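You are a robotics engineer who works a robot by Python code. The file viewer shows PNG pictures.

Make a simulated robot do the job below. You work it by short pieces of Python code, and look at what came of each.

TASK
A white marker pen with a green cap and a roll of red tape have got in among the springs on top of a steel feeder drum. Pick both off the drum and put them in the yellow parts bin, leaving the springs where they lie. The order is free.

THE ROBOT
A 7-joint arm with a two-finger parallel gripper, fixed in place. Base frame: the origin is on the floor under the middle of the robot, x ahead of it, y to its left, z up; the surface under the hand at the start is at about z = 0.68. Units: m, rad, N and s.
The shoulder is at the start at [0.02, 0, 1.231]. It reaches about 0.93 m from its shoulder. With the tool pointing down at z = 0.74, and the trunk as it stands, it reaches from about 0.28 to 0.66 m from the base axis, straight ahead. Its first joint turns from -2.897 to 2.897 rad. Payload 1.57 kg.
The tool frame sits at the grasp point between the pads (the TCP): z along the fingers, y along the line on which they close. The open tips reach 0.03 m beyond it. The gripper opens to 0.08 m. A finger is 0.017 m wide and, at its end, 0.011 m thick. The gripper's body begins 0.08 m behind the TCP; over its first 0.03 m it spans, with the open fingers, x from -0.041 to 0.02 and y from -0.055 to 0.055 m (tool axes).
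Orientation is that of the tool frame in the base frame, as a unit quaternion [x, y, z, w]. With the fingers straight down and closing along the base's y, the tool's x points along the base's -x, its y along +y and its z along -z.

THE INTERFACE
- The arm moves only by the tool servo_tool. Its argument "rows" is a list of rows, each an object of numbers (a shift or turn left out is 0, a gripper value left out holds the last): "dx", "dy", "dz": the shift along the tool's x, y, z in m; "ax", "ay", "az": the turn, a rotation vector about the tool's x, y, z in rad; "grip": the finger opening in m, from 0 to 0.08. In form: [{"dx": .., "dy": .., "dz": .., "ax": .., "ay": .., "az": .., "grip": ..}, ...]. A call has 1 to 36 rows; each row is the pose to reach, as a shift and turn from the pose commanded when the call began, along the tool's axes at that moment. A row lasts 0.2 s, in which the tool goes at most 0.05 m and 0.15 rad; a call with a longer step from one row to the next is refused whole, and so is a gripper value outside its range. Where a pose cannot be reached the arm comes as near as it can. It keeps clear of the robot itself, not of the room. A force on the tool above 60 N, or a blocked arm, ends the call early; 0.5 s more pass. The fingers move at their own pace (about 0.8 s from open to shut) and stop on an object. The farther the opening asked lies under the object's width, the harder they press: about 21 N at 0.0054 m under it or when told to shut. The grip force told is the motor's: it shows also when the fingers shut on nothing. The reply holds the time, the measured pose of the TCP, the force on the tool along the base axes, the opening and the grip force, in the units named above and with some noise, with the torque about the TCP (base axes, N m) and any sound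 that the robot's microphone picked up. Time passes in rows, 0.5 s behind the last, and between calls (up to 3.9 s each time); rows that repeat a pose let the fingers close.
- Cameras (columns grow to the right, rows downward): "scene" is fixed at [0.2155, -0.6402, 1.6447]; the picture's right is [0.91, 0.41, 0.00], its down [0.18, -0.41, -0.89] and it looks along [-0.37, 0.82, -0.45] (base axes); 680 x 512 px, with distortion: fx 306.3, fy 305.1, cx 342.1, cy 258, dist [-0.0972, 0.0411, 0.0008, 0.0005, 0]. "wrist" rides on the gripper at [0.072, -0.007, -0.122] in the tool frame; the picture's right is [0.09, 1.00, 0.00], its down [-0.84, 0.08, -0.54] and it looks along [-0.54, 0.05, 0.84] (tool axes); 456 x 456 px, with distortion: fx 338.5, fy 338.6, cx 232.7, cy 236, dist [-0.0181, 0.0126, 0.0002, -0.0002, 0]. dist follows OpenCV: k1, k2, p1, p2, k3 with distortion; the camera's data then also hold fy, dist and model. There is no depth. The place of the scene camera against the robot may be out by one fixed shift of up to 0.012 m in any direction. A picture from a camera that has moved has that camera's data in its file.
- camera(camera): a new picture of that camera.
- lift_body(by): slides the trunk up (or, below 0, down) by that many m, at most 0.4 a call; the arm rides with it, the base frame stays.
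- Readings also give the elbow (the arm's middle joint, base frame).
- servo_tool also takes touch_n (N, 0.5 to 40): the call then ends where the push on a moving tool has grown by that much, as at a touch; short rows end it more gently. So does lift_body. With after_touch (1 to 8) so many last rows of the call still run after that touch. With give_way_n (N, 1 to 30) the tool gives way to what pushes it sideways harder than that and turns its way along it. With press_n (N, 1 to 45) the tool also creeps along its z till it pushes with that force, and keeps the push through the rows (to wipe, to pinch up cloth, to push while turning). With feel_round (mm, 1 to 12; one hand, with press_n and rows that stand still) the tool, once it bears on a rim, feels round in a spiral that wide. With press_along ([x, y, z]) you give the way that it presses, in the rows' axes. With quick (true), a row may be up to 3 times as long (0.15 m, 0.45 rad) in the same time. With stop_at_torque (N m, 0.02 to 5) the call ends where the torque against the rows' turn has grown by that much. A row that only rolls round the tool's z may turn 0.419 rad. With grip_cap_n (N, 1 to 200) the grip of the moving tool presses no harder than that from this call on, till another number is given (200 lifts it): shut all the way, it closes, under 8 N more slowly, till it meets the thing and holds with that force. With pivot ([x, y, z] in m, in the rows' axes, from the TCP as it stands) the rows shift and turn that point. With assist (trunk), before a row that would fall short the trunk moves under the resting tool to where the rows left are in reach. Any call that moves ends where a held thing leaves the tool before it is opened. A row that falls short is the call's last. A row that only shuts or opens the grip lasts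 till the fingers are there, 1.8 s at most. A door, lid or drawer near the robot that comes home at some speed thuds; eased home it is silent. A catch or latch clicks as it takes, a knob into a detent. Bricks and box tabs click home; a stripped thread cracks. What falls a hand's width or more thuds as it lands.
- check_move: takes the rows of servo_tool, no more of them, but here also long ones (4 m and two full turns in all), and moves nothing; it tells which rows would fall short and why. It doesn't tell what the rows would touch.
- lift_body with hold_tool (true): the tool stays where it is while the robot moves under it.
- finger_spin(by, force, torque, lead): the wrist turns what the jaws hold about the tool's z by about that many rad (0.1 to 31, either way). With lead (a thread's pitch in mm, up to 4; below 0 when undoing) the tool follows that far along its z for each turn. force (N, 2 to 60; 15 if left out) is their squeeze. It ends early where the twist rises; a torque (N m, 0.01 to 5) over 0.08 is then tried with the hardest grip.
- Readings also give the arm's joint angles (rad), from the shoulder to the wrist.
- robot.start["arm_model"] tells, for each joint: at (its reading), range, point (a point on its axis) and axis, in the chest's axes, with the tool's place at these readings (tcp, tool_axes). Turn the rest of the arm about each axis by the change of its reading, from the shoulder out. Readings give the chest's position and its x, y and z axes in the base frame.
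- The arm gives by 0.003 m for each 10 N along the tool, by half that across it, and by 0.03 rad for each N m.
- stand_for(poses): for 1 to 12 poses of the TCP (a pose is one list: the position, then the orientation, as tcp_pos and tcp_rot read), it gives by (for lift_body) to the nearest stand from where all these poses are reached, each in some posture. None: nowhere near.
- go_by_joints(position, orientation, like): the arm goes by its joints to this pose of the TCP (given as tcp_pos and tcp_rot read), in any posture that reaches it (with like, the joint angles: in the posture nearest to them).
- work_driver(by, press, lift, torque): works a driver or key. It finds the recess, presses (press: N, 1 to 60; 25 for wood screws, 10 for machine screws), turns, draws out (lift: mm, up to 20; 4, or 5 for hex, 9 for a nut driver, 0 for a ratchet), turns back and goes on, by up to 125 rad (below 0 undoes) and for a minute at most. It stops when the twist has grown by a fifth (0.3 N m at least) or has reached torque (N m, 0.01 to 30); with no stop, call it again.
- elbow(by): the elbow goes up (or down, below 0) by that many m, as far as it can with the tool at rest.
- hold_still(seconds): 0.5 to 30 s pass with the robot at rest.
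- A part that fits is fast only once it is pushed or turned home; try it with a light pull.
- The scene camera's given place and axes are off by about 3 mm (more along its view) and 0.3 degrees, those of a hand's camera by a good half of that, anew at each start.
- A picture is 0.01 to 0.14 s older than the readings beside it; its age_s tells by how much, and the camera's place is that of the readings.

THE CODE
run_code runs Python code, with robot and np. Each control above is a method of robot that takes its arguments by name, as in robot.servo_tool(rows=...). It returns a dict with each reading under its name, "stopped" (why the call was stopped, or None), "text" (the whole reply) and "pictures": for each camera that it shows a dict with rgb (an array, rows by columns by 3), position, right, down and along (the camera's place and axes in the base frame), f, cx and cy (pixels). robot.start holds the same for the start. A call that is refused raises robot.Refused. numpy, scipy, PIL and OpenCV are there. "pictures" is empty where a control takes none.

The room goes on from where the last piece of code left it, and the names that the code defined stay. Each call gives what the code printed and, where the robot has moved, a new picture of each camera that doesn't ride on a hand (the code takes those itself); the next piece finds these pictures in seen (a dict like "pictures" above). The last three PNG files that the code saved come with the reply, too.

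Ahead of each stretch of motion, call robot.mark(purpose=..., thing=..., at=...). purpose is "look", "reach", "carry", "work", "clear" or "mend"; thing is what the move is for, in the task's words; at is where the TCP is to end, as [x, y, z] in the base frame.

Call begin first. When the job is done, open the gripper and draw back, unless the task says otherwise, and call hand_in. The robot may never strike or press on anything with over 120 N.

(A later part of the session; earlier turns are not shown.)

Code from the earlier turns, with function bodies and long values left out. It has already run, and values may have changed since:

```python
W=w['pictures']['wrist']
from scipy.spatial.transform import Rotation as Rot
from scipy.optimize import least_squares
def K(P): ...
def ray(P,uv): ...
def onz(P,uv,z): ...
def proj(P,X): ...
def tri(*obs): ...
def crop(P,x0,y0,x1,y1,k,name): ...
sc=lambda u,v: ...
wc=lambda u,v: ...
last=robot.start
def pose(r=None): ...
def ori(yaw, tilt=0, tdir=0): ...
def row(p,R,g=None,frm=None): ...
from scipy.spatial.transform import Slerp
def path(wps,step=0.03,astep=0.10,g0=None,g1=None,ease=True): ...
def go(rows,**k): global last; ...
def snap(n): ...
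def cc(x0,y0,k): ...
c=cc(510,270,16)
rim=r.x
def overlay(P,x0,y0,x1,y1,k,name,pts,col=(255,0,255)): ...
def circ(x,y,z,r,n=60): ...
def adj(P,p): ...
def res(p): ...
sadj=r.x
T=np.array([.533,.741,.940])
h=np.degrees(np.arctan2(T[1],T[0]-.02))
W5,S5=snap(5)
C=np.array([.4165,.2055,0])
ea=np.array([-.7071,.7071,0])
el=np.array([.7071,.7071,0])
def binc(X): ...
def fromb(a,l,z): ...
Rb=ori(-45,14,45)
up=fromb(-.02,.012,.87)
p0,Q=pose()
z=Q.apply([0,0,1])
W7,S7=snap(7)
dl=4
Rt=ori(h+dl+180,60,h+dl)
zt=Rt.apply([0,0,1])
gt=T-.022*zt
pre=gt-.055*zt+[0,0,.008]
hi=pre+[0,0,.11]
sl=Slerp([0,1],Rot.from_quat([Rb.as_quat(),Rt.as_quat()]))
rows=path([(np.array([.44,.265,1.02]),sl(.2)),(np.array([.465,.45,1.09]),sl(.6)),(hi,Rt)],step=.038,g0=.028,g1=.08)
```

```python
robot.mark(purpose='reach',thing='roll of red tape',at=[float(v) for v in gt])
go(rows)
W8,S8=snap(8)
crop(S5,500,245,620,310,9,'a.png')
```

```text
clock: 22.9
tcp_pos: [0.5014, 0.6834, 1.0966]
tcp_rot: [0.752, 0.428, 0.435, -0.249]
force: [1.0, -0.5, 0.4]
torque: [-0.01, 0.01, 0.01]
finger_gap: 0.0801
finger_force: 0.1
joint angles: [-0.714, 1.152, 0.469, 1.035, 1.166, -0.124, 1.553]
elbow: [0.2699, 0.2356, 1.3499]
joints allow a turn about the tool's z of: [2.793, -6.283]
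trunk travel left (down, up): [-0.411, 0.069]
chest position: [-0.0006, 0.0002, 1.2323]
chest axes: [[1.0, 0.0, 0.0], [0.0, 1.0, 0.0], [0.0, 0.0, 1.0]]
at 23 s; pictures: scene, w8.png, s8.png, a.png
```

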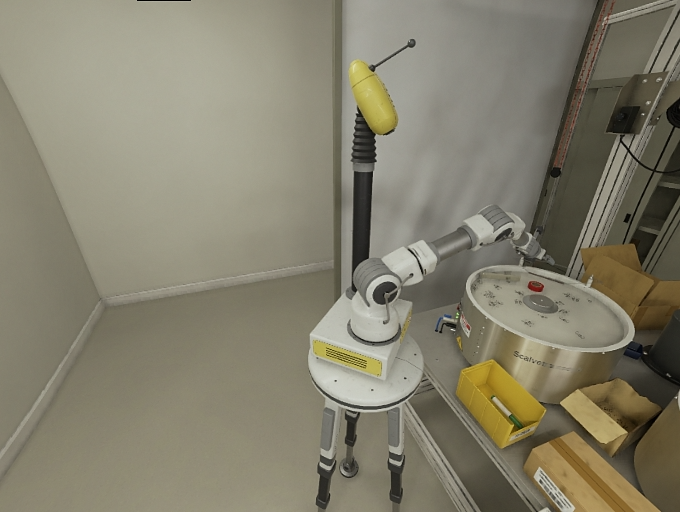

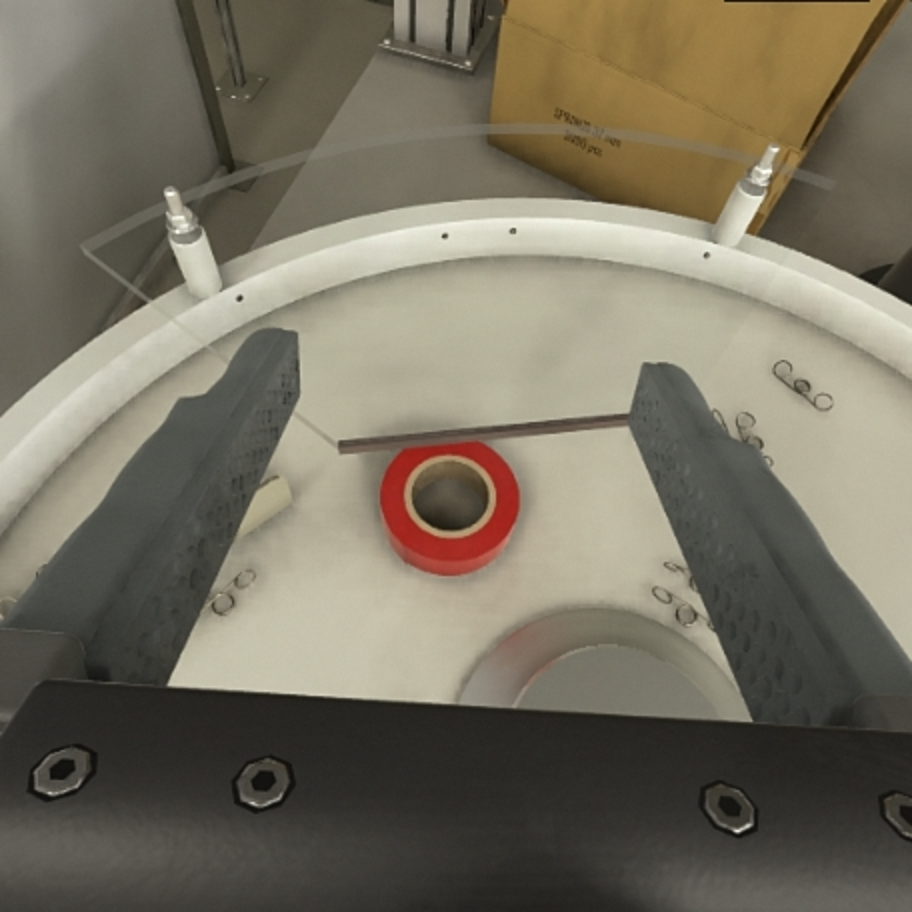

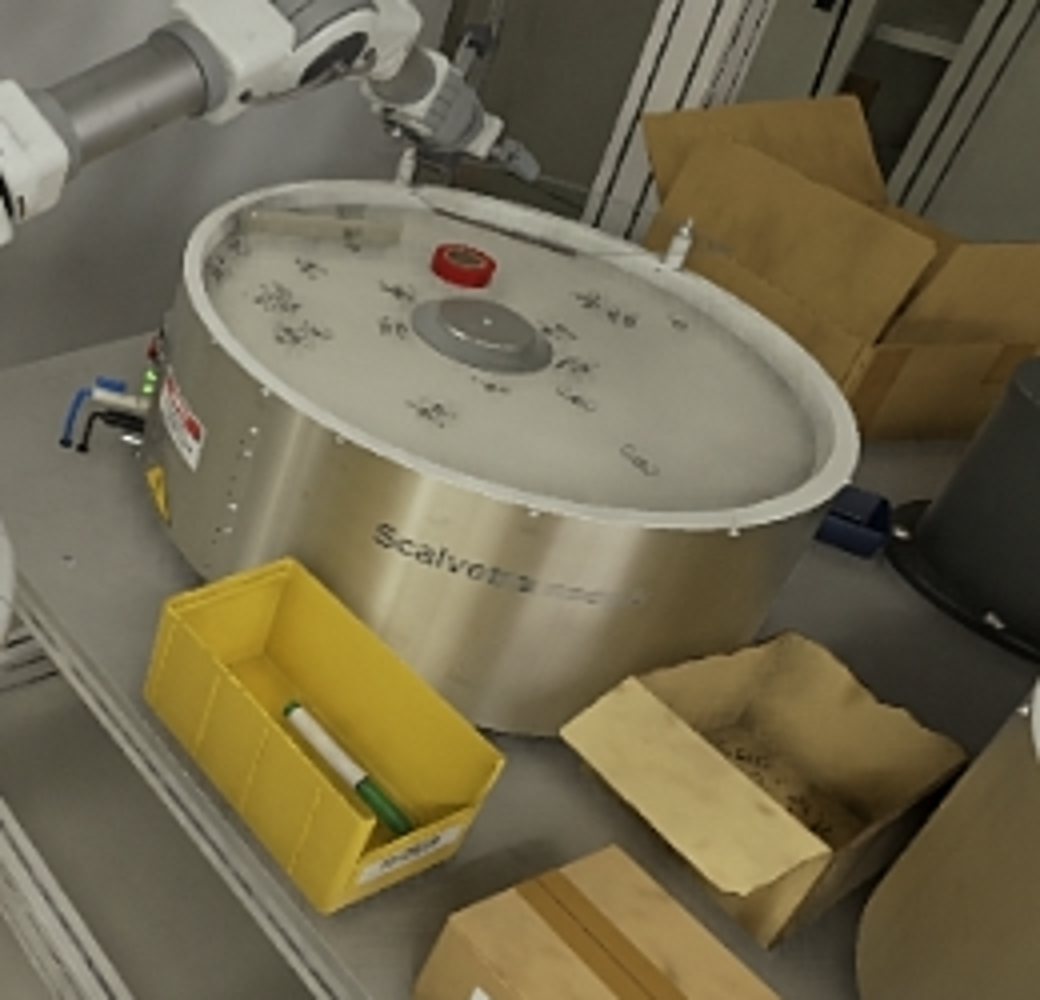

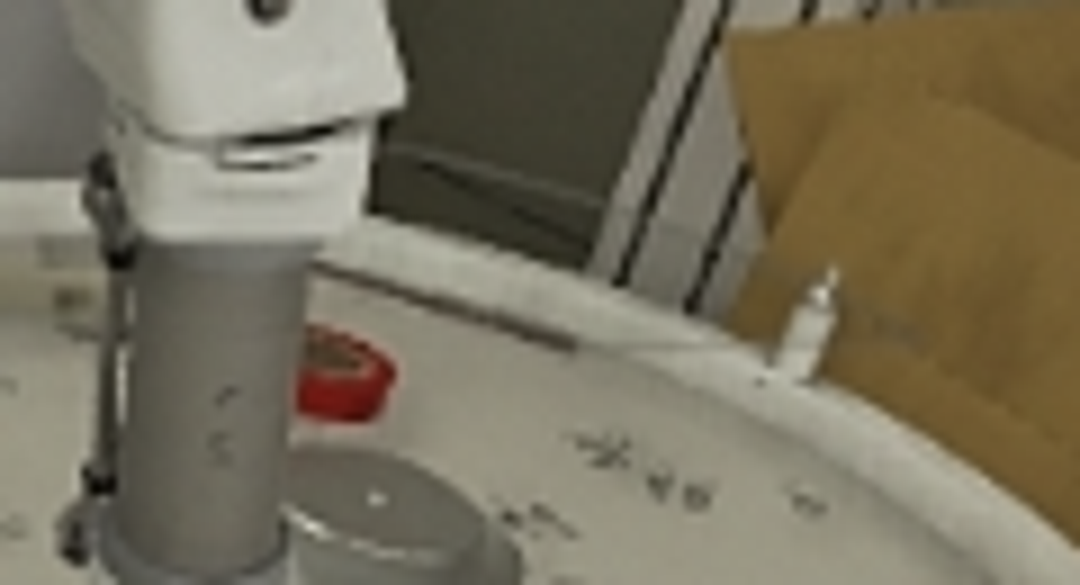

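```python
S8a=adj(S8,sadj)
print('tape top',tri((W8,wc(450,495)),(S8a,c(420,230))),onz(W8,wc(450,495),.944))
print('dia',np.linalg.norm(onz(W8,wc(380,497),.944)-onz(W8,wc(520,497),.944)))
E,_=tri((W8,wc(339,448)),(S8a,sc(432,210)));print('edge L',E,_)
print('edge R',onz(W8,wc(628,420),E[2]),onz(S8a,sc(577,253),E[2]))
print('postL',tri((W8,wc(170,190)),(S8a,sc(412,143))),'postR',tri((W8,wc(774,148)),(S8a,sc(690,219))))
print('postbase',onz(W8,wc(207,287),.951),onz(W8,wc(727,238),.951))
print('plate corner',onz(W8,wc(83,248),E[2]))
print('wiper',tri((W8,wc(282,480)),(S8a,sc(403,224))),onz(W8,wc(292,503),.926),onz(W8,wc(243,535),.926))
for p in [(245,578),(222,603),(662,594),(684,614),(672,567)]: print('spring',onz(W8,wc(*p),.928))
print('hub',onz(W8,wc(605,645),.945),onz(W8,wc(590,607),.926))
Tt=onz(W8,wc(450,495),.944)
overlay(W8,130,180,390,370,4,'a.png',circ(*Tt,.03,30)+circ(*Tt[:2],.925,.03,30)+circ(*rim[:2],.926,.068)+circ(*rim[:2],.945,.042))
```

```text
tape top (array([0.5328, 0.7339, 0.9485]), [0.0002, 0.0002]) [0.53421838 0.73570113 0.944     ]
dia 0.06335312836458276
edge L [0.492  0.7552 0.9883] [0.0008, 0.0008]
edge R [0.60427698 0.71647292 0.9883    ] [0.62914918 0.71381697 0.9883    ]
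postL (array([0.4757, 0.8946, 1.0064]), [0.0005, 0.0005]) postR (array([0.7489, 0.8083, 1.0085]), [0.0011, 0.0011])
postbase [0.47522841 0.88966448 0.951     ] [0.75022249 0.80774863 0.951     ]
plate corner [0.43156357 0.8967435  0.9883    ]
wiper (array([0.4691, 0.7675, 0.9586]), [0.0002, 0.0002]) [0.4702376  0.77160239 0.926     ] [0.44453986 0.76627322 0.926     ]
spring [0.43852194 0.74569197 0.928     ]
spring [0.42596462 0.739382   0.928     ]
spring [0.60288909 0.65498157 0.928     ]
spring [0.60654613 0.64268824 0.928     ]
spring [0.6148656  0.66349654 0.928     ]
hub [0.56010958 0.64642981 0.945     ] [0.57032451 0.66529572 0.926     ]
at 23 s; pictures: a.png
```

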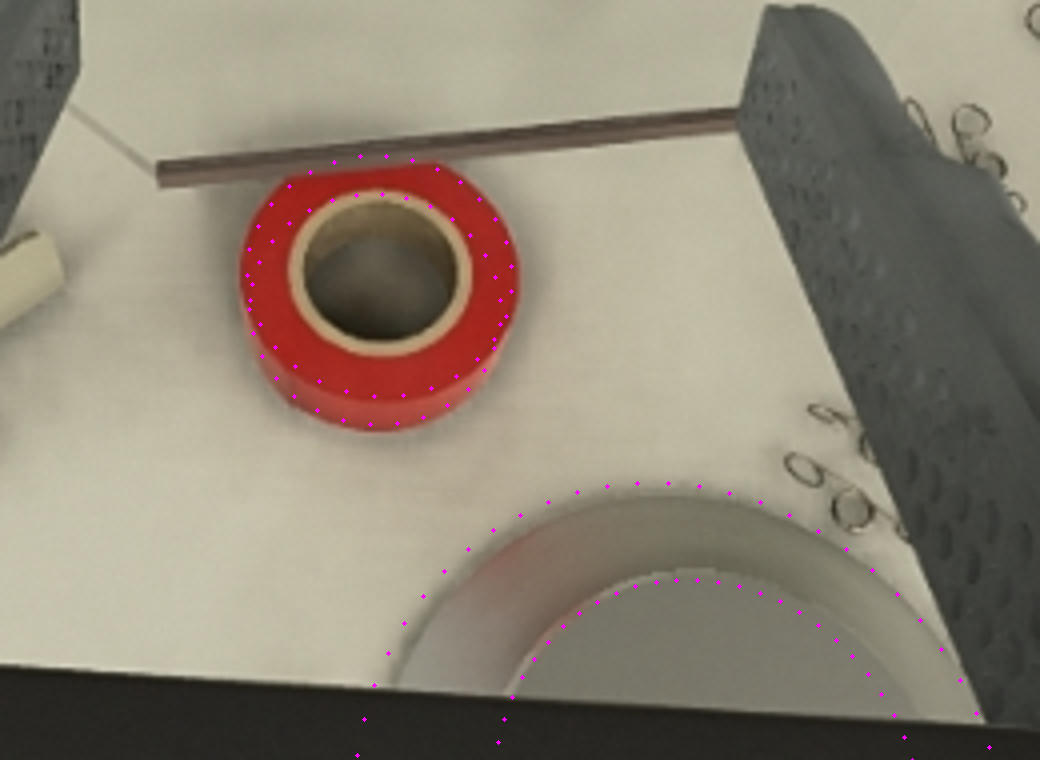

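```python
T=np.array([.533,.735,.940]); gt=T-.020*zt
robot.mark(purpose='reach',thing='roll of red tape',at=[float(v) for v in gt])
last=robot.lift_body(by=-0.115); print(last['text'])
W9,S9=snap(9)
```

```text
clock: 24.9
tcp_pos: [0.5004, 0.6844, 0.9836]
tcp_rot: [0.752, 0.429, 0.434, -0.25]
force: [0.0, -0.3, -0.5]
torque: [0.0, 0.0, 0.0]
finger_gap: 0.0801
finger_force: 0.1
joint angles: [-0.726, 1.145, 0.442, 1.035, 1.14, -0.11, 1.602]
elbow: [0.2626, 0.2356, 1.2366]
trunk travel left (down, up): [-0.296, 0.184]
chest position: [0.0006, 0.0008, 1.1172]
chest axes: [[1.0, 0.0, 0.0], [0.0, 1.0, -0.0001], [0.0, 0.0001, 1.0]]
at 25 s; pictures: scene, w9.png, s9.png
```

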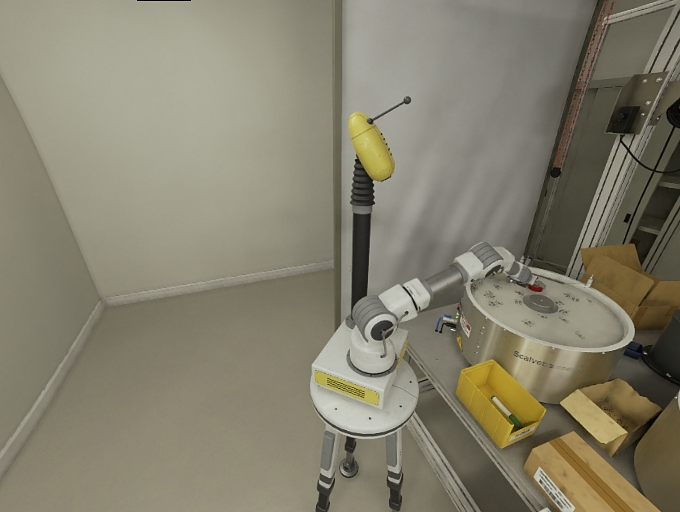

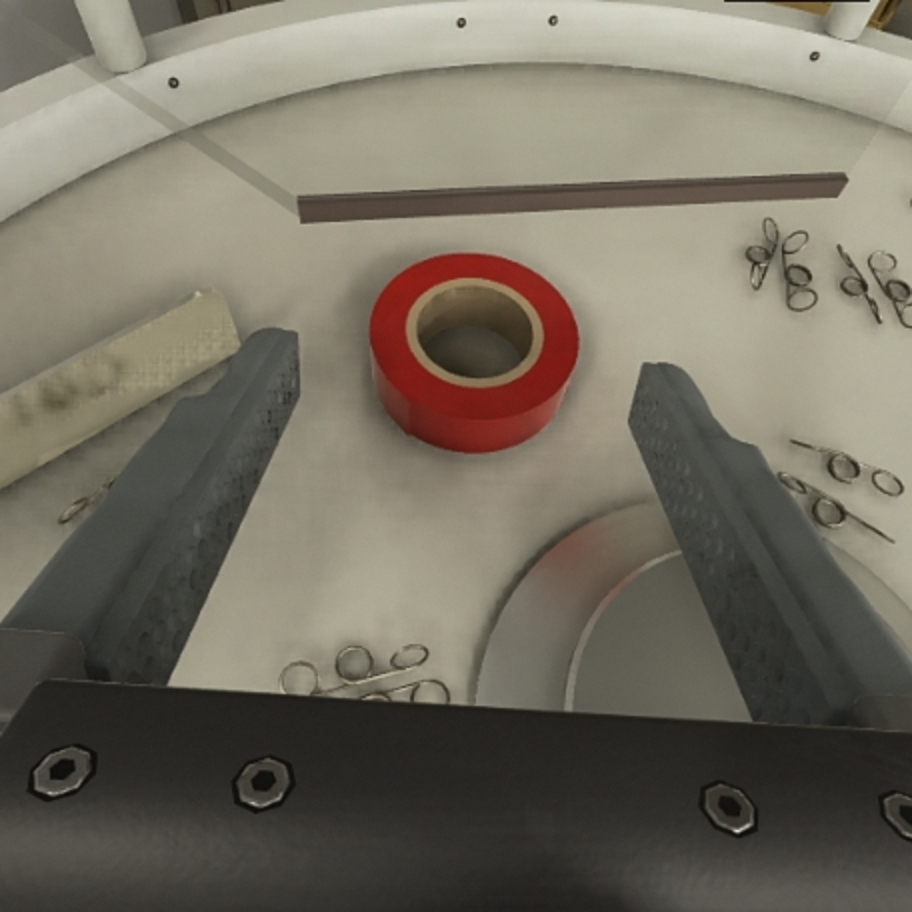

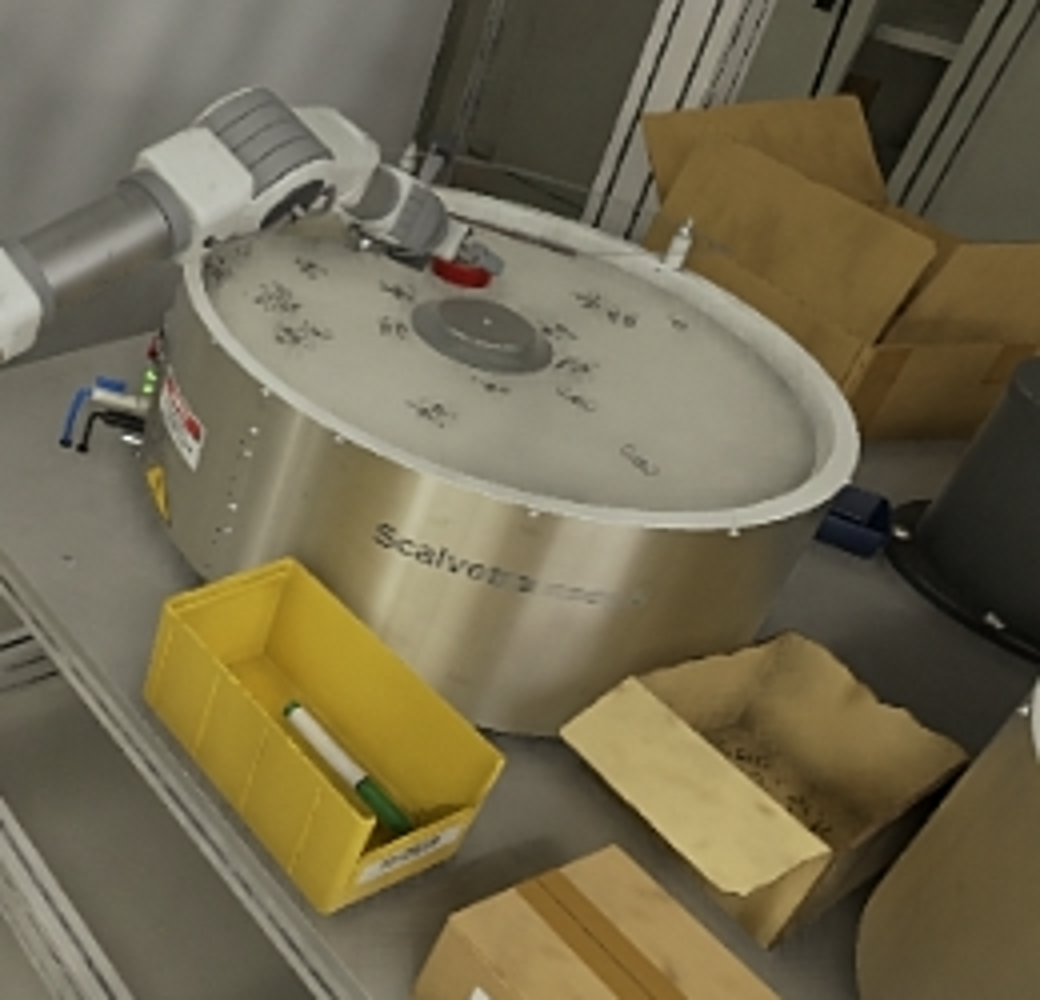

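```python
for n,p,q in [('tape',(450,496),(474.5,331)),('edgeLbot',(339,455),(301,223)),('edgeLtop',(339,441),(299,197)),('hole',(445,236),(461,22)),('hole2',(513,231),(553,21)),('coil',(684,614),(828,512)),('loop',(662,594),(791,483)),('wiper',(292,500),(241,345))]:
    print(n,tri((W8,wc(*p)),(W9,wc(*q))))
# fit tape: top outer circle and bottom front arc in both views
top9=[(370,332),(380,296),(410,268),(445,255),(480,253),(520,262),(555,287),(575,318),(579,345),(570,378),(545,402),(510,416),(470,420),(430,410),(395,388),(376,362)]
bot9=[(392,419),(420,440),(450,451),(480,453),(510,447),(540,430)]
top8=[(380,497),(386,470),(400,453),(500,456),(515,477),(520,500)]
bot8=[(410,563),(430,572),(450,575),(470,572),(490,562)]
def res(p):
    f=lambda P,qs,z:[np.hypot(*(onz(P,wc(*q),z)[:2]-p[:2]))-p[4] for q in qs]
    return f(W9,top9,p[2])+f(W9,bot9,p[3])+f(W8,top8,p[2])+f(W8,bot8,p[3])
r=least_squares(res,[.533,.735,.945,.925,.031]); print(r.x,np.abs(r.fun).max()); tp=r.x
print('hub',[onz(W9,wc(*q),.946).round(3) for q in [(568,700),(590,620),(670,553)]])
print('springs',[onz(W9,wc(*q),.93).round(3) for q in [(300,678),(353,662),(410,657)]])
T=np.array([tp[0],tp[1],.941]); gt=T-.020*zt
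print(robot.check_move(rows=path([(gt,Rt)],step=.015))['text'])
R2=ori(h+dl+180,57,h+dl); print(robot.check_move(rows=path([(T-.021*R2.apply([0,0,1]),R2)],step=.015))['text'])
```

```text
tape (array([0.5332, 0.7337, 0.9477]), [0.0002, 0.0002])
edgeLbot (array([0.4922, 0.7527, 0.9872]), [0.0005, 0.0005])
edgeLtop (array([0.4938, 0.756 , 0.9916]), [0.0003, 0.0003])
hole (array([0.6056, 0.8788, 0.9445]), [0.0002, 0.0002])
hole2 (array([0.6438, 0.8679, 0.9433]), [0.0003, 0.0003])
coil (array([0.6053, 0.6423, 0.9305]), [0.0003, 0.0003])
loop (array([0.6021, 0.6547, 0.9297]), [0.0001, 0.0001])
wiper (array([0.4712, 0.7705, 0.931 ]), [0.0006, 0.0006])
[0.53391927 0.73438609 0.94677616 0.92809635 0.03116711] 0.0006567944155969133
hub [array([0.503, 0.632, 0.946]), array([0.518, 0.646, 0.946]), array([0.546, 0.651, 0.946])]
springs [array([0.45 , 0.668, 0.93 ]), array([0.463, 0.666, 0.93 ]), array([0.477, 0.66 , 0.93 ])]
every row is in reach
every row is in reach
at 25 s; pictures: scene
```

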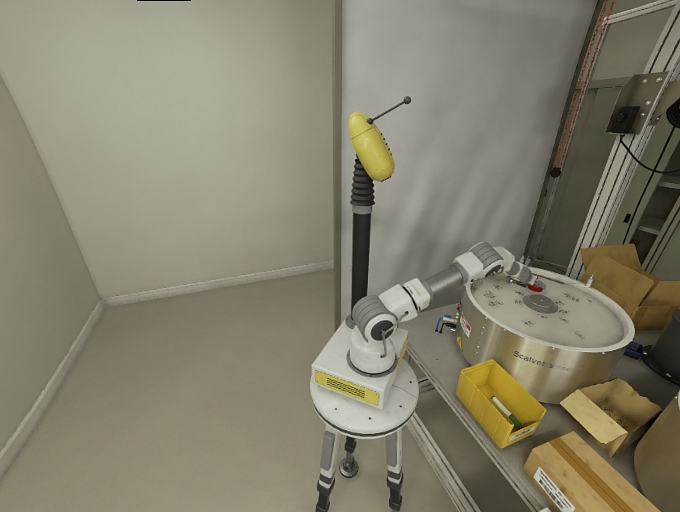

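```python
T=np.array([tp[0],tp[1],.9425]); gt=T-.020*zt
go(path([(gt,Rt)],step=.015))
W10,S10=snap(10)
```

```text
clock: 26.6
tcp_pos: [0.525, 0.7185, 0.9514]
tcp_rot: [0.754, 0.426, 0.435, -0.246]
force: [0.0, 0.4, -0.1]
torque: [0.03, -0.01, -0.01]
finger_gap: 0.0801
finger_force: 0.0
joint angles: [-1.054, 1.361, -0.389, 0.637, 1.306, 0.246, 2.152]
elbow: [0.2115, 0.3064, 1.1574]
joints allow a turn about the tool's z of: [0.873, -6.283]
trunk travel left (down, up): [-0.296, 0.184]
chest position: [0.0005, 0.0006, 1.1172]
chest axes: [[1.0, 0.0, 0.0001], [0.0, 1.0, 0.0001], [-0.0001, -0.0001, 1.0]]
at 27 s; pictures: scene, w10.png, s10.png
```

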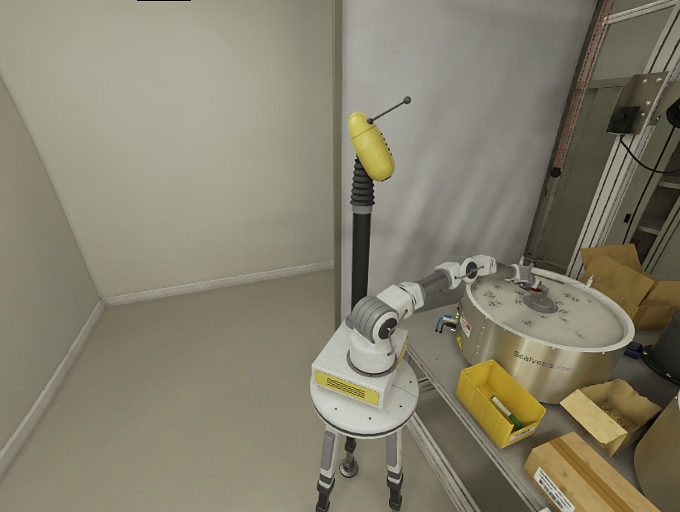

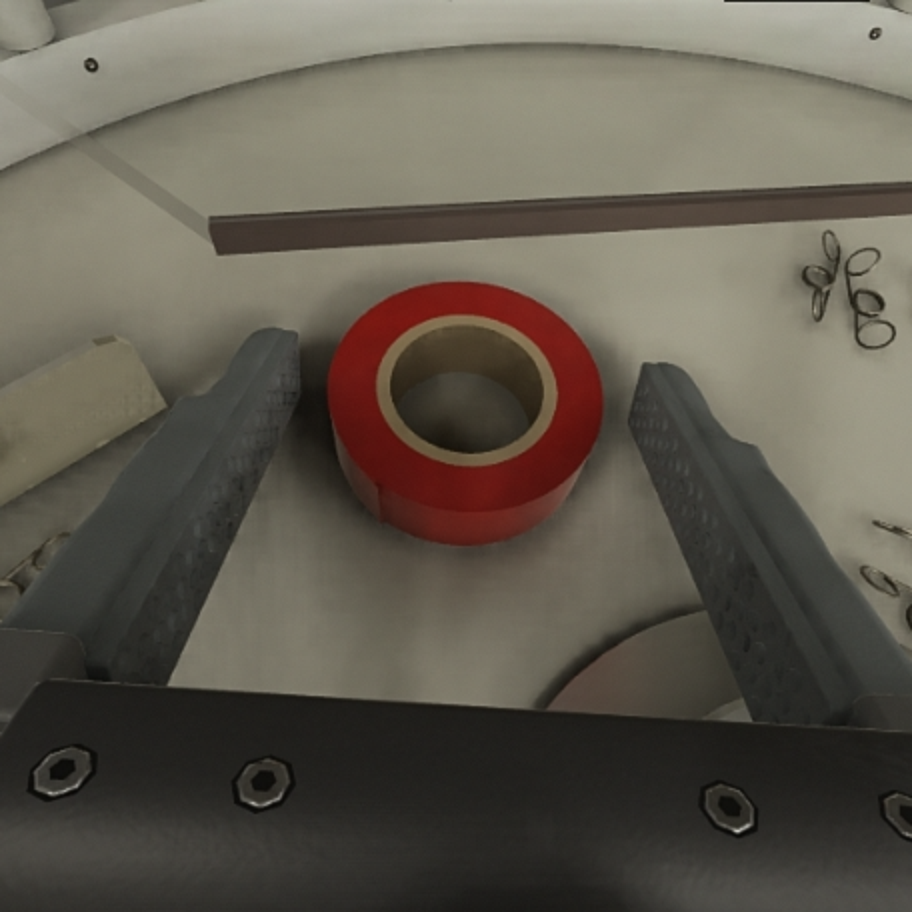

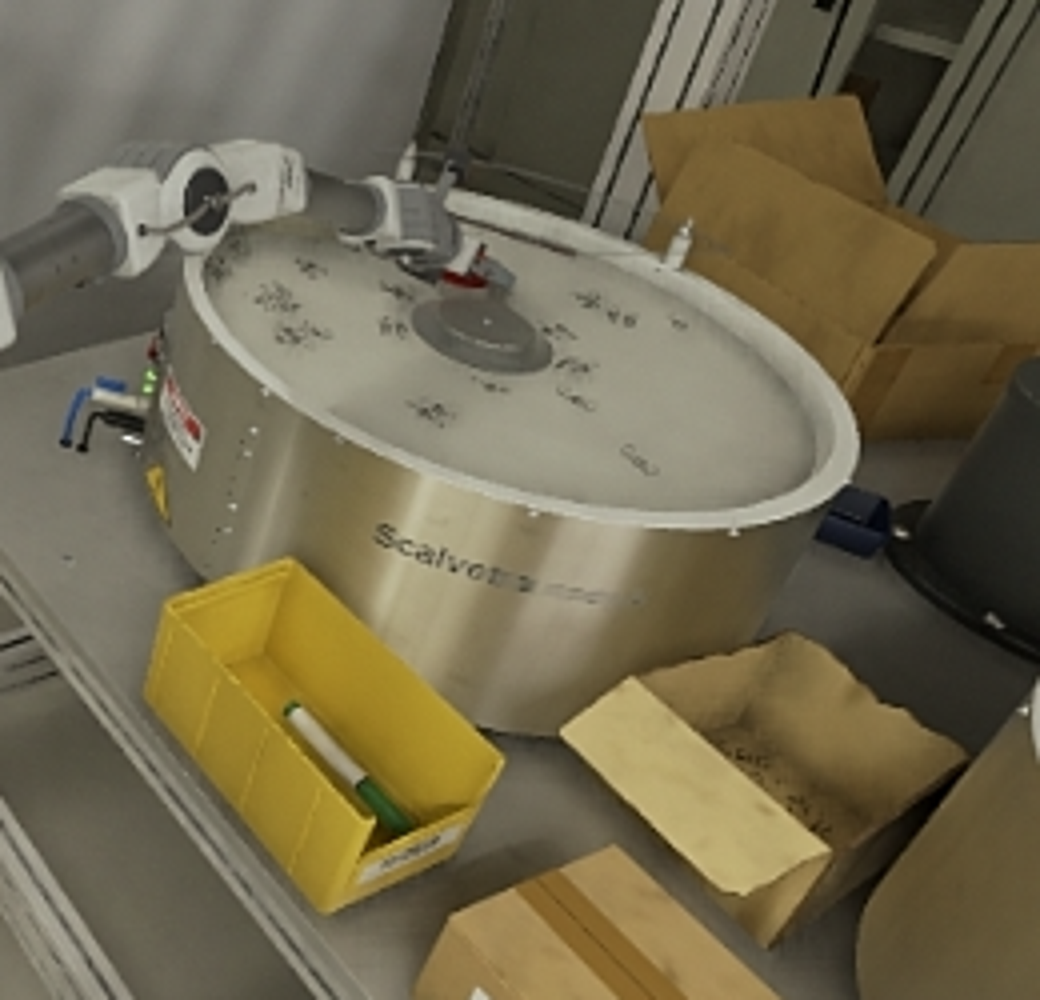

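```python
go([dict(grip=0.0)])
W11,S11=snap(11)
p0,Q=pose(); Tc=onz(W11,wc(467,387),.9468)-[0,0,.0095]; Ttool=Q.inv().apply(Tc-p0); print(Tc,Ttool)
# bin as it now stands
for n,p in [('Lout',(2,135)),('Lout',(112,598)),('Rout',(664,5)),('Rout',(590,355))]: print(n,binc(onz(W7,wc(*p),.807)))
for n,p in [('L',(113,5)),('FL',(170,418)),('R',(500,5)),('FR',(455,413))]: print(n,binc(onz(W7,wc(*p),.684)))
for n,p in [('tail',(430,55)),('cap',(413,383))]: print(n,binc(onz(W7,wc(*p),.693)))
```

```text
clock: 27.8
tcp_pos: [0.5252, 0.7184, 0.9515]
tcp_rot: [0.754, 0.426, 0.435, -0.246]
force: [-0.1, 0.2, -0.3]
mean force: [-0.14, 0.0, 0.11]
torque: [-0.03, 0.02, -0.04]
finger_gap: 0.0608
finger_force: 21.3
joint angles: [-1.054, 1.361, -0.389, 0.637, 1.304, 0.246, 2.152]
elbow: [0.2115, 0.3064, 1.1574]
joints allow a turn about the tool's z of: [0.873, -6.283]
trunk travel left (down, up): [-0.296, 0.184]
chest position: [0.0006, 0.0007, 1.1172]
chest axes: [[1.0, 0.0, 0.0], [0.0, 1.0, 0.0], [0.0, 0.0, 1.0]]
[0.53305179 0.73325258 0.9373    ] [-0.00390114 -0.00093101  0.02162878]
Lout [ 0.0269 -0.0759  0.807 ]
Lout [-0.108  -0.0777  0.807 ]
Rout [0.0647 0.0733 0.807 ]
Rout [-0.0262  0.0726  0.807 ]
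L [ 0.0519 -0.0697  0.684 ]
FL [-0.1096 -0.0728  0.684 ]
R [0.0653 0.0684 0.684 ]
FR [-0.1125  0.0658  0.684 ]
tail [0.0468 0.0402 0.693 ]
cap [-0.0902  0.0407  0.693 ]
at 28 s; pictures: scene, w11.png, s11.png
```

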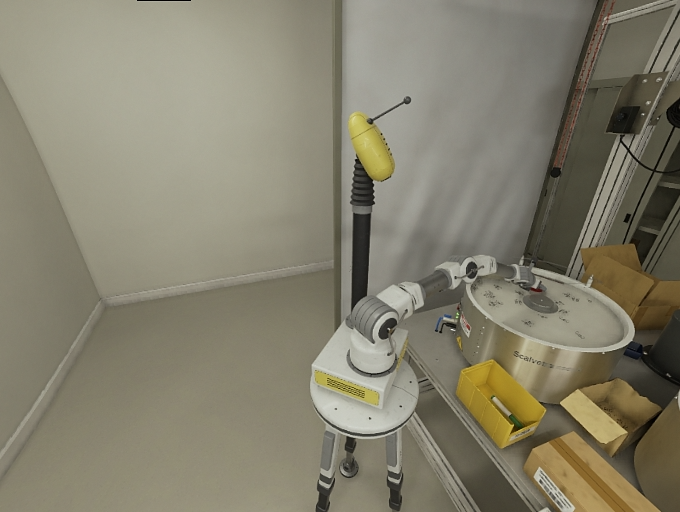

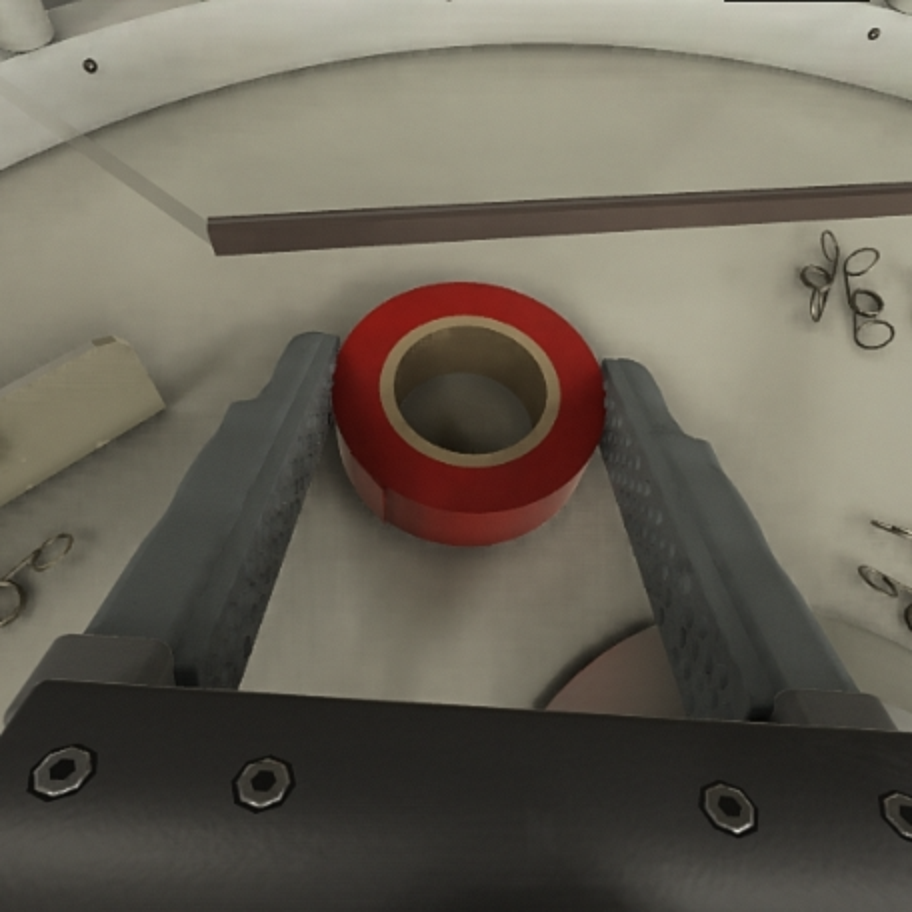

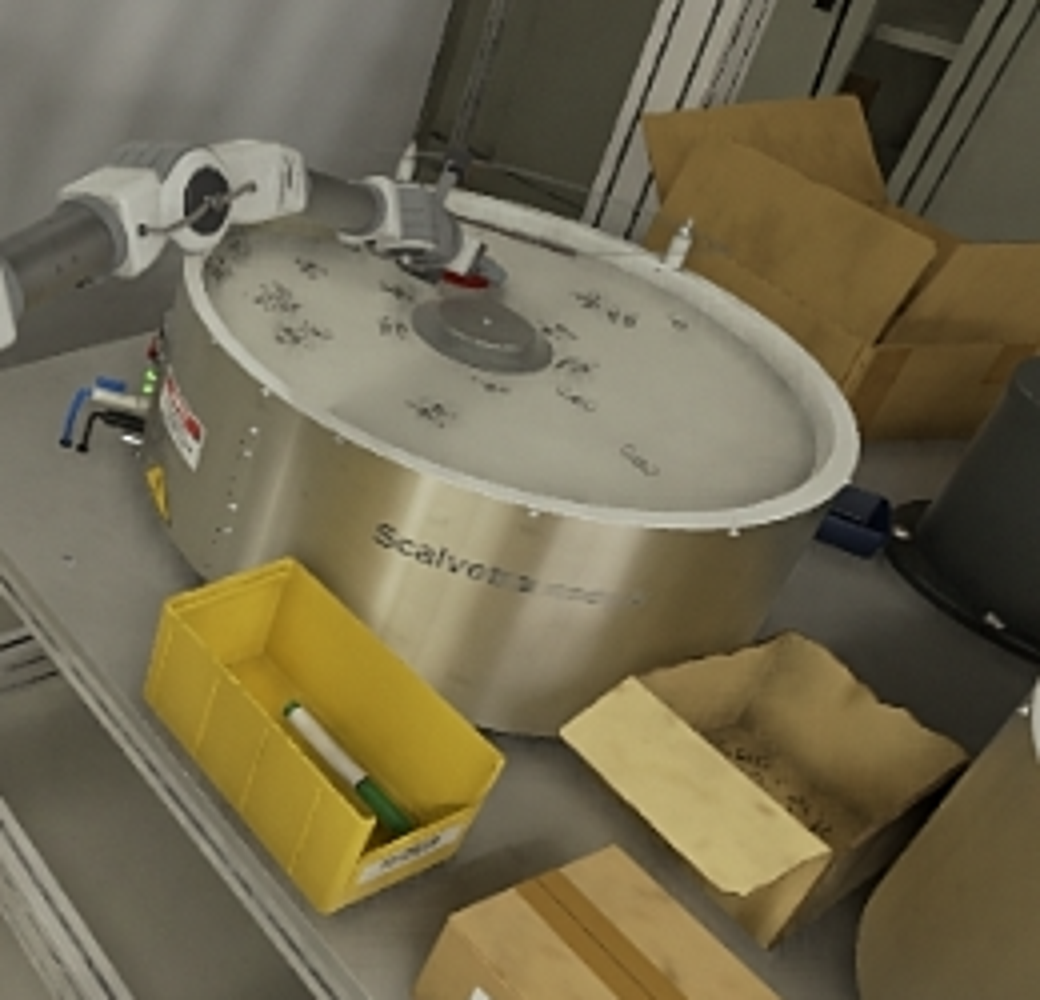

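```python
p0,Q=pose(); hd=np.array([zt[0],zt[1],0]); hd/=np.linalg.norm(hd)
Rp=ori(-45,36,135); zp=Rp.apply([0,0,1])
place=fromb(.064,-.005,.7055)-Rp.apply(Ttool*[1,0,1])
sl=Slerp([0,1],Rot.from_quat([Q.as_quat(),Rp.as_quat()]))
over=fromb(.0,-.005,.87)
wps=[(p0-.006*hd+[0,0,.014],Q),(p0-.05*hd+[0,0,.028],Q),(p0-.13*hd+[0,0,.075],sl(.08)),(np.array([.42,.33,1.04]),sl(.7)),(fromb(.0,-.002,.955),sl(.97)),(over,Rp)]
rows=path(wps,step=.03,astep=.09)
print(len(rows),place,robot.check_move(rows=rows+[row(place,Rp)])['text'])
# clearance of the tape along the rows
ring=np.array([Q.inv().apply(np.array(q)-p0) for zz in (.928,.947) for q in circ(Tc[0],Tc[1],zz,.0315,24)])
nrm=np.array([.306,.952,0])
for r_ in rows:
    p=p0+Q.apply([r_['dx'],r_['dy'],r_['dz']]); R=Q*Rot.from_rotvec([r_['ax'],r_['ay'],r_['az']]); X=p+R.apply(ring)
    print(p.round(3),'low %.3f high %.3f past edge %.3f rmin %.3f'%(X[:,2].min(),X[:,2].max(),((X-[.492,.753,0])@nrm).max(),np.hypot(*(X[:,:2]-rim[:2]).T).min()))
```

```text
29 [0.37446791 0.24046109 0.72529108] every row is in reach
[0.523 0.714 0.964] low 0.941 high 0.960 past edge 0.021 rmin 0.090
[0.517 0.705 0.97 ] low 0.947 high 0.966 past edge 0.010 rmin 0.082
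[0.508 0.69  0.975] low 0.951 high 0.970 past edge -0.007 rmin 0.068
[0.498 0.673 0.981] low 0.957 high 0.976 past edge -0.026 rmin 0.056
[0.488 0.658 0.992] low 0.968 high 0.987 past edge -0.044 rmin 0.047
[0.477 0.642 1.006] low 0.982 high 1.002 past edge -0.063 rmin 0.042
[0.466 0.624 1.02 ] low 0.995 high 1.016 past edge -0.083 rmin 0.042
[0.458 0.605 1.027] low 1.001 high 1.023 past edge -0.103 rmin 0.044
[0.453 0.582 1.029] low 1.003 high 1.026 past edge -0.127 rmin 0.051
[0.447 0.557 1.031] low 1.004 high 1.028 past edge -0.152 rmin 0.064
[0.442 0.531 1.033] low 1.005 high 1.031 past edge -0.180 rmin 0.081
[0.438 0.502 1.035] low 1.005 high 1.033 past edge -0.208 rmin 0.103
[0.433 0.473 1.037] low 1.006 high 1.035 past edge -0.238 rmin 0.128
[0.43  0.443 1.038] low 1.006 high 1.037 past edge -0.269 rmin 0.155
[0.426 0.413 1.039] low 1.005 high 1.038 past edge -0.299 rmin 0.182
[0.424 0.384 1.04 ] low 1.005 high 1.039 past edge -0.328 rmin 0.209
[0.422 0.356 1.04 ] low 1.004 high 1.040 past edge -0.356 rmin 0.236
[0.42 0.33 1.04] low 1.003 high 1.040 past edge -0.382 rmin 0.261
[0.419 0.303 1.036] low 0.998 high 1.036 past edge -0.410 rmin 0.288
[0.418 0.274 1.024] low 0.986 high 1.025 past edge -0.439 rmin 0.316
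[0.417 0.246 1.008] low 0.969 high 1.009 past edge -0.466 rmin 0.343
[0.416 0.224 0.99 ] low 0.951 high 0.992 past edge -0.488 rmin 0.364
[0.416 0.21  0.972] low 0.932 high 0.973 past edge -0.503 rmin 0.379
[0.415 0.204 0.955] low 0.914 high 0.957 past edge -0.509 rmin 0.386
[0.415 0.203 0.938] low 0.897 high 0.940 past edge -0.510 rmin 0.387
[0.414 0.203 0.92 ] low 0.879 high 0.921 past edge -0.511 rmin 0.388
[0.414 0.202 0.902] low 0.861 high 0.903 past edge -0.512 rmin 0.388
[0.413 0.202 0.885] low 0.844 high 0.887 past edge -0.512 rmin 0.389
[0.413 0.202 0.87 ] low 0.829 high 0.872 past edge -0.513 rmin 0.389
at 28 s; pictures: scene
```

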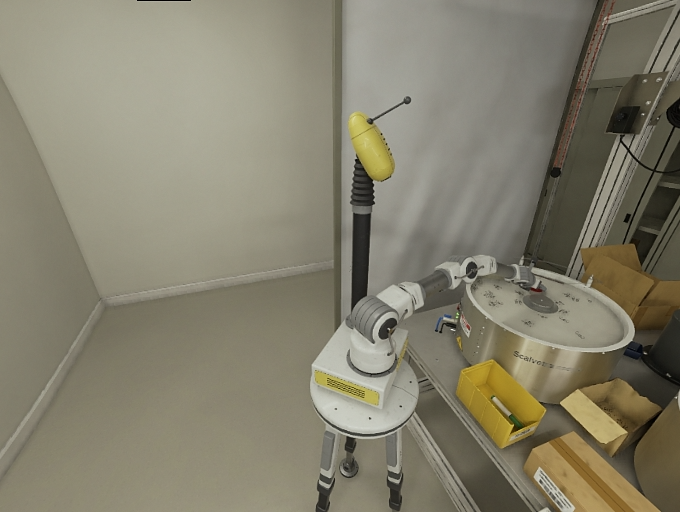

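```python
robot.mark(purpose='carry',thing='roll of red tape',at=[float(v) for v in place])
go(rows)
W12,S12=snap(12)
```

```text
clock: 34.1
tcp_pos: [0.4125, 0.2036, 0.8713]
tcp_rot: [0.365, 0.88, 0.116, -0.282]
force: [-0.3, 0.8, -0.6]
torque: [-0.01, -0.03, -0.01]
finger_gap: 0.0608
finger_force: 21.1
joint angles: [-0.483, 0.888, -0.351, 1.744, 0.873, 1.154, 0.37]
elbow: [0.29, 0.1299, 1.3178]
joints allow a turn about the tool's z of: [2.793, -4.887]
trunk travel left (down, up): [-0.296, 0.184]
chest position: [-0.0003, -0.0003, 1.1163]
chest axes: [[1.0, 0.0, 0.0], [0.0, 1.0, 0.0], [0.0, 0.0, 1.0]]
at 34 s; pictures: scene, w12.png, s12.png
```

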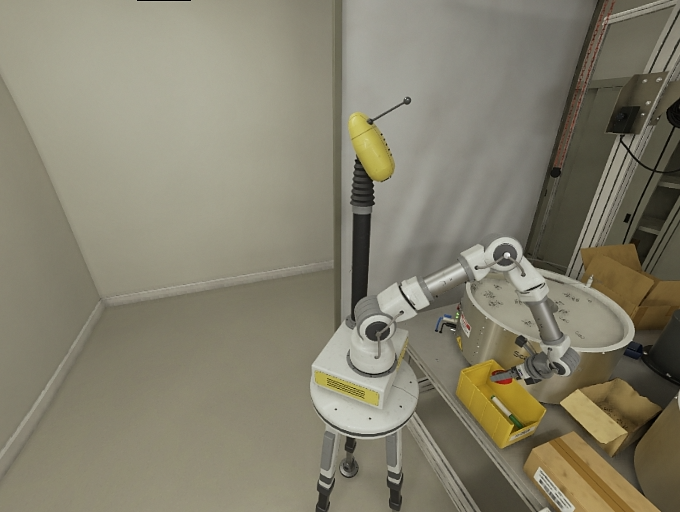

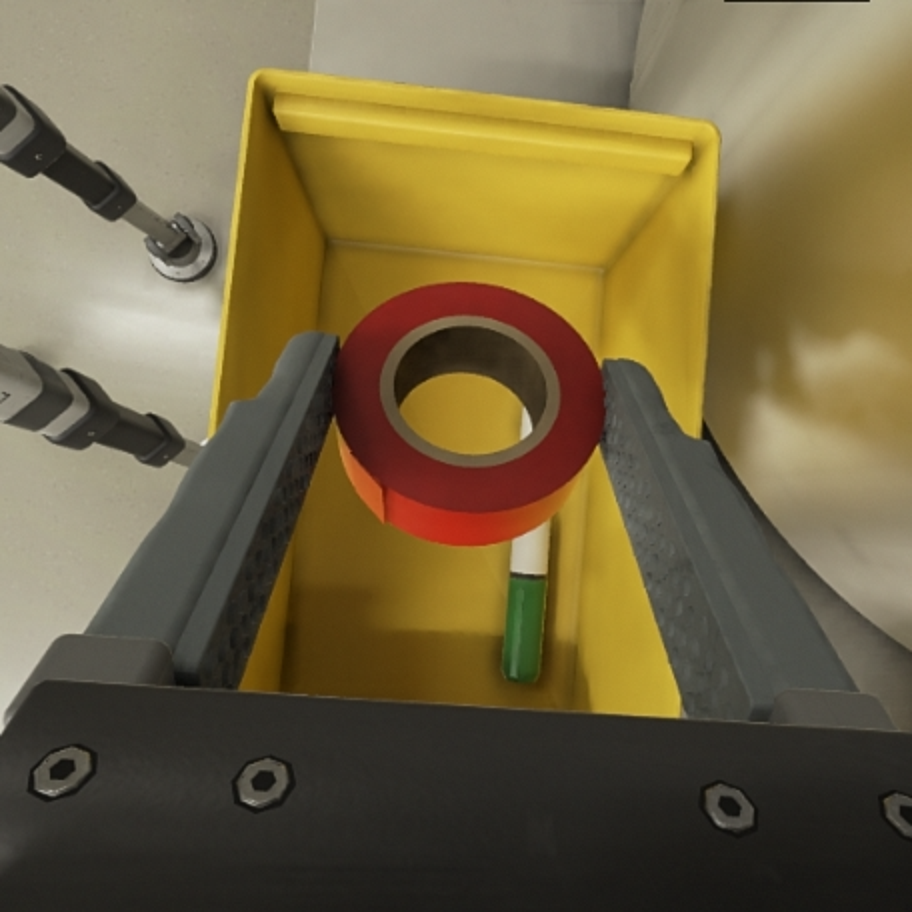

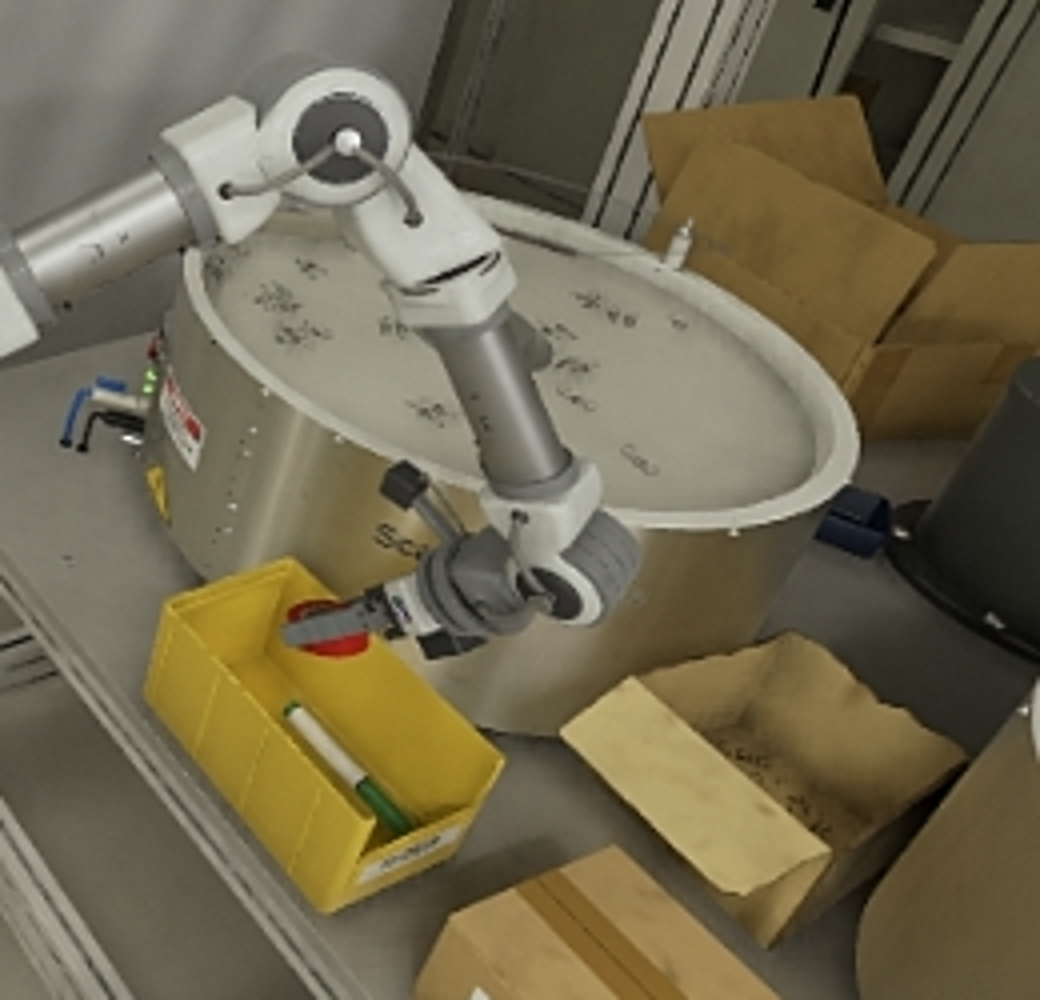

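```python
for n,p in [('BL',(252,72)),('Lout',(212,430)),('BR',(717,125)),('Rout',(703,420))]: print(n,binc(onz(W12,wc(*p),.807)))
for n,p in [('BL',(327,240)),('L',(283,660)),('BR',(606,272)),('R',(577,690))]: print(n,binc(onz(W12,wc(*p),.684)))
for n,p in [('ring',(528,575)),('cap',(521,680))]: print(n,binc(onz(W12,wc(*p),.693)))
print('ledge',binc(onz(W12,wc(480,135),.797)),binc(pose()[0]),binc(place))
```

```text
BL [ 0.1181 -0.0767  0.807 ]
Lout [ 0.0059 -0.0782  0.807 ]
BR [0.1165 0.071  0.807 ]
Rout [0.0212 0.0716 0.807 ]
BL [ 0.1143 -0.0721  0.684 ]
L [-0.0902 -0.0755  0.684 ]
BR [0.1111 0.067  0.684 ]
R [-0.0955  0.0662  0.684 ]
ring [-0.041   0.0371  0.693 ]
cap [-0.0902  0.0373  0.693 ]
ledge [ 0.1109 -0.0043  0.797 ] [ 0.0015 -0.0042  0.8713] [ 0.0544 -0.005   0.7253]
at 34 s; pictures: none, as the robot has not moved
```

```python
rows=path([(place+[0,0,.013],Rp)],step=.03)
go(rows)
if not last['stopped'] and np.linalg.norm(last['force'])<3:
    go(path([(place-[0,0,.008],Rp)],step=.003,ease=False),touch_n=2.5)
W13,S13=snap(13); print(binc(pose()[0]))
```

```text
clock: 36.0
tcp_pos: [0.3723, 0.239, 0.7381]
tcp_rot: [0.364, 0.878, 0.119, -0.287]
force: [0.1, 0.5, -0.6]
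torque: [0.03, -0.01, -0.02]
finger_gap: 0.0608
finger_force: 20.7
joint angles: [-0.499, 1.157, -0.23, 1.716, 1.058, 0.941, 0.225]
elbow: [0.3241, 0.1568, 1.2298]
joints allow a turn about the tool's z of: [2.793, -4.712]
trunk travel left (down, up): [-0.296, 0.184]
chest position: [-0.0003, -0.0003, 1.1164]
chest axes: [[1.0, 0.0, 0.0], [0.0, 1.0, 0.0], [0.0, 0.0, 1.0]]
clock: 37.7
tcp_pos: [0.3756, 0.2403, 0.7262]
tcp_rot: [0.364, 0.878, 0.119, -0.287]
force: [-0.1, 0.2, 1.1]
torque: [0.0, 0.02, 0.0]
finger_gap: 0.0608
finger_force: 21.0
joint angles: [-0.492, 1.189, -0.223, 1.688, 1.059, 0.935, 0.225]
elbow: [0.3279, 0.1559, 1.2204]
joints allow a turn about the tool's z of: [2.793, -4.712]
trunk travel left (down, up): [-0.296, 0.184]
chest position: [-0.0003, -0.0003, 1.1164]
chest axes: [[1.0, 0.0, 0.0], [0.0, 1.0, 0.0], [0.0, 0.0, 1.0]]
stopped in row 6: the force on the tool changed by as much as was asked; the commanded pose now lies on the row's line, as far along as the tool got
[ 0.0535 -0.0043  0.7262]
at 38 s; pictures: scene, w13.png, s13.png
```

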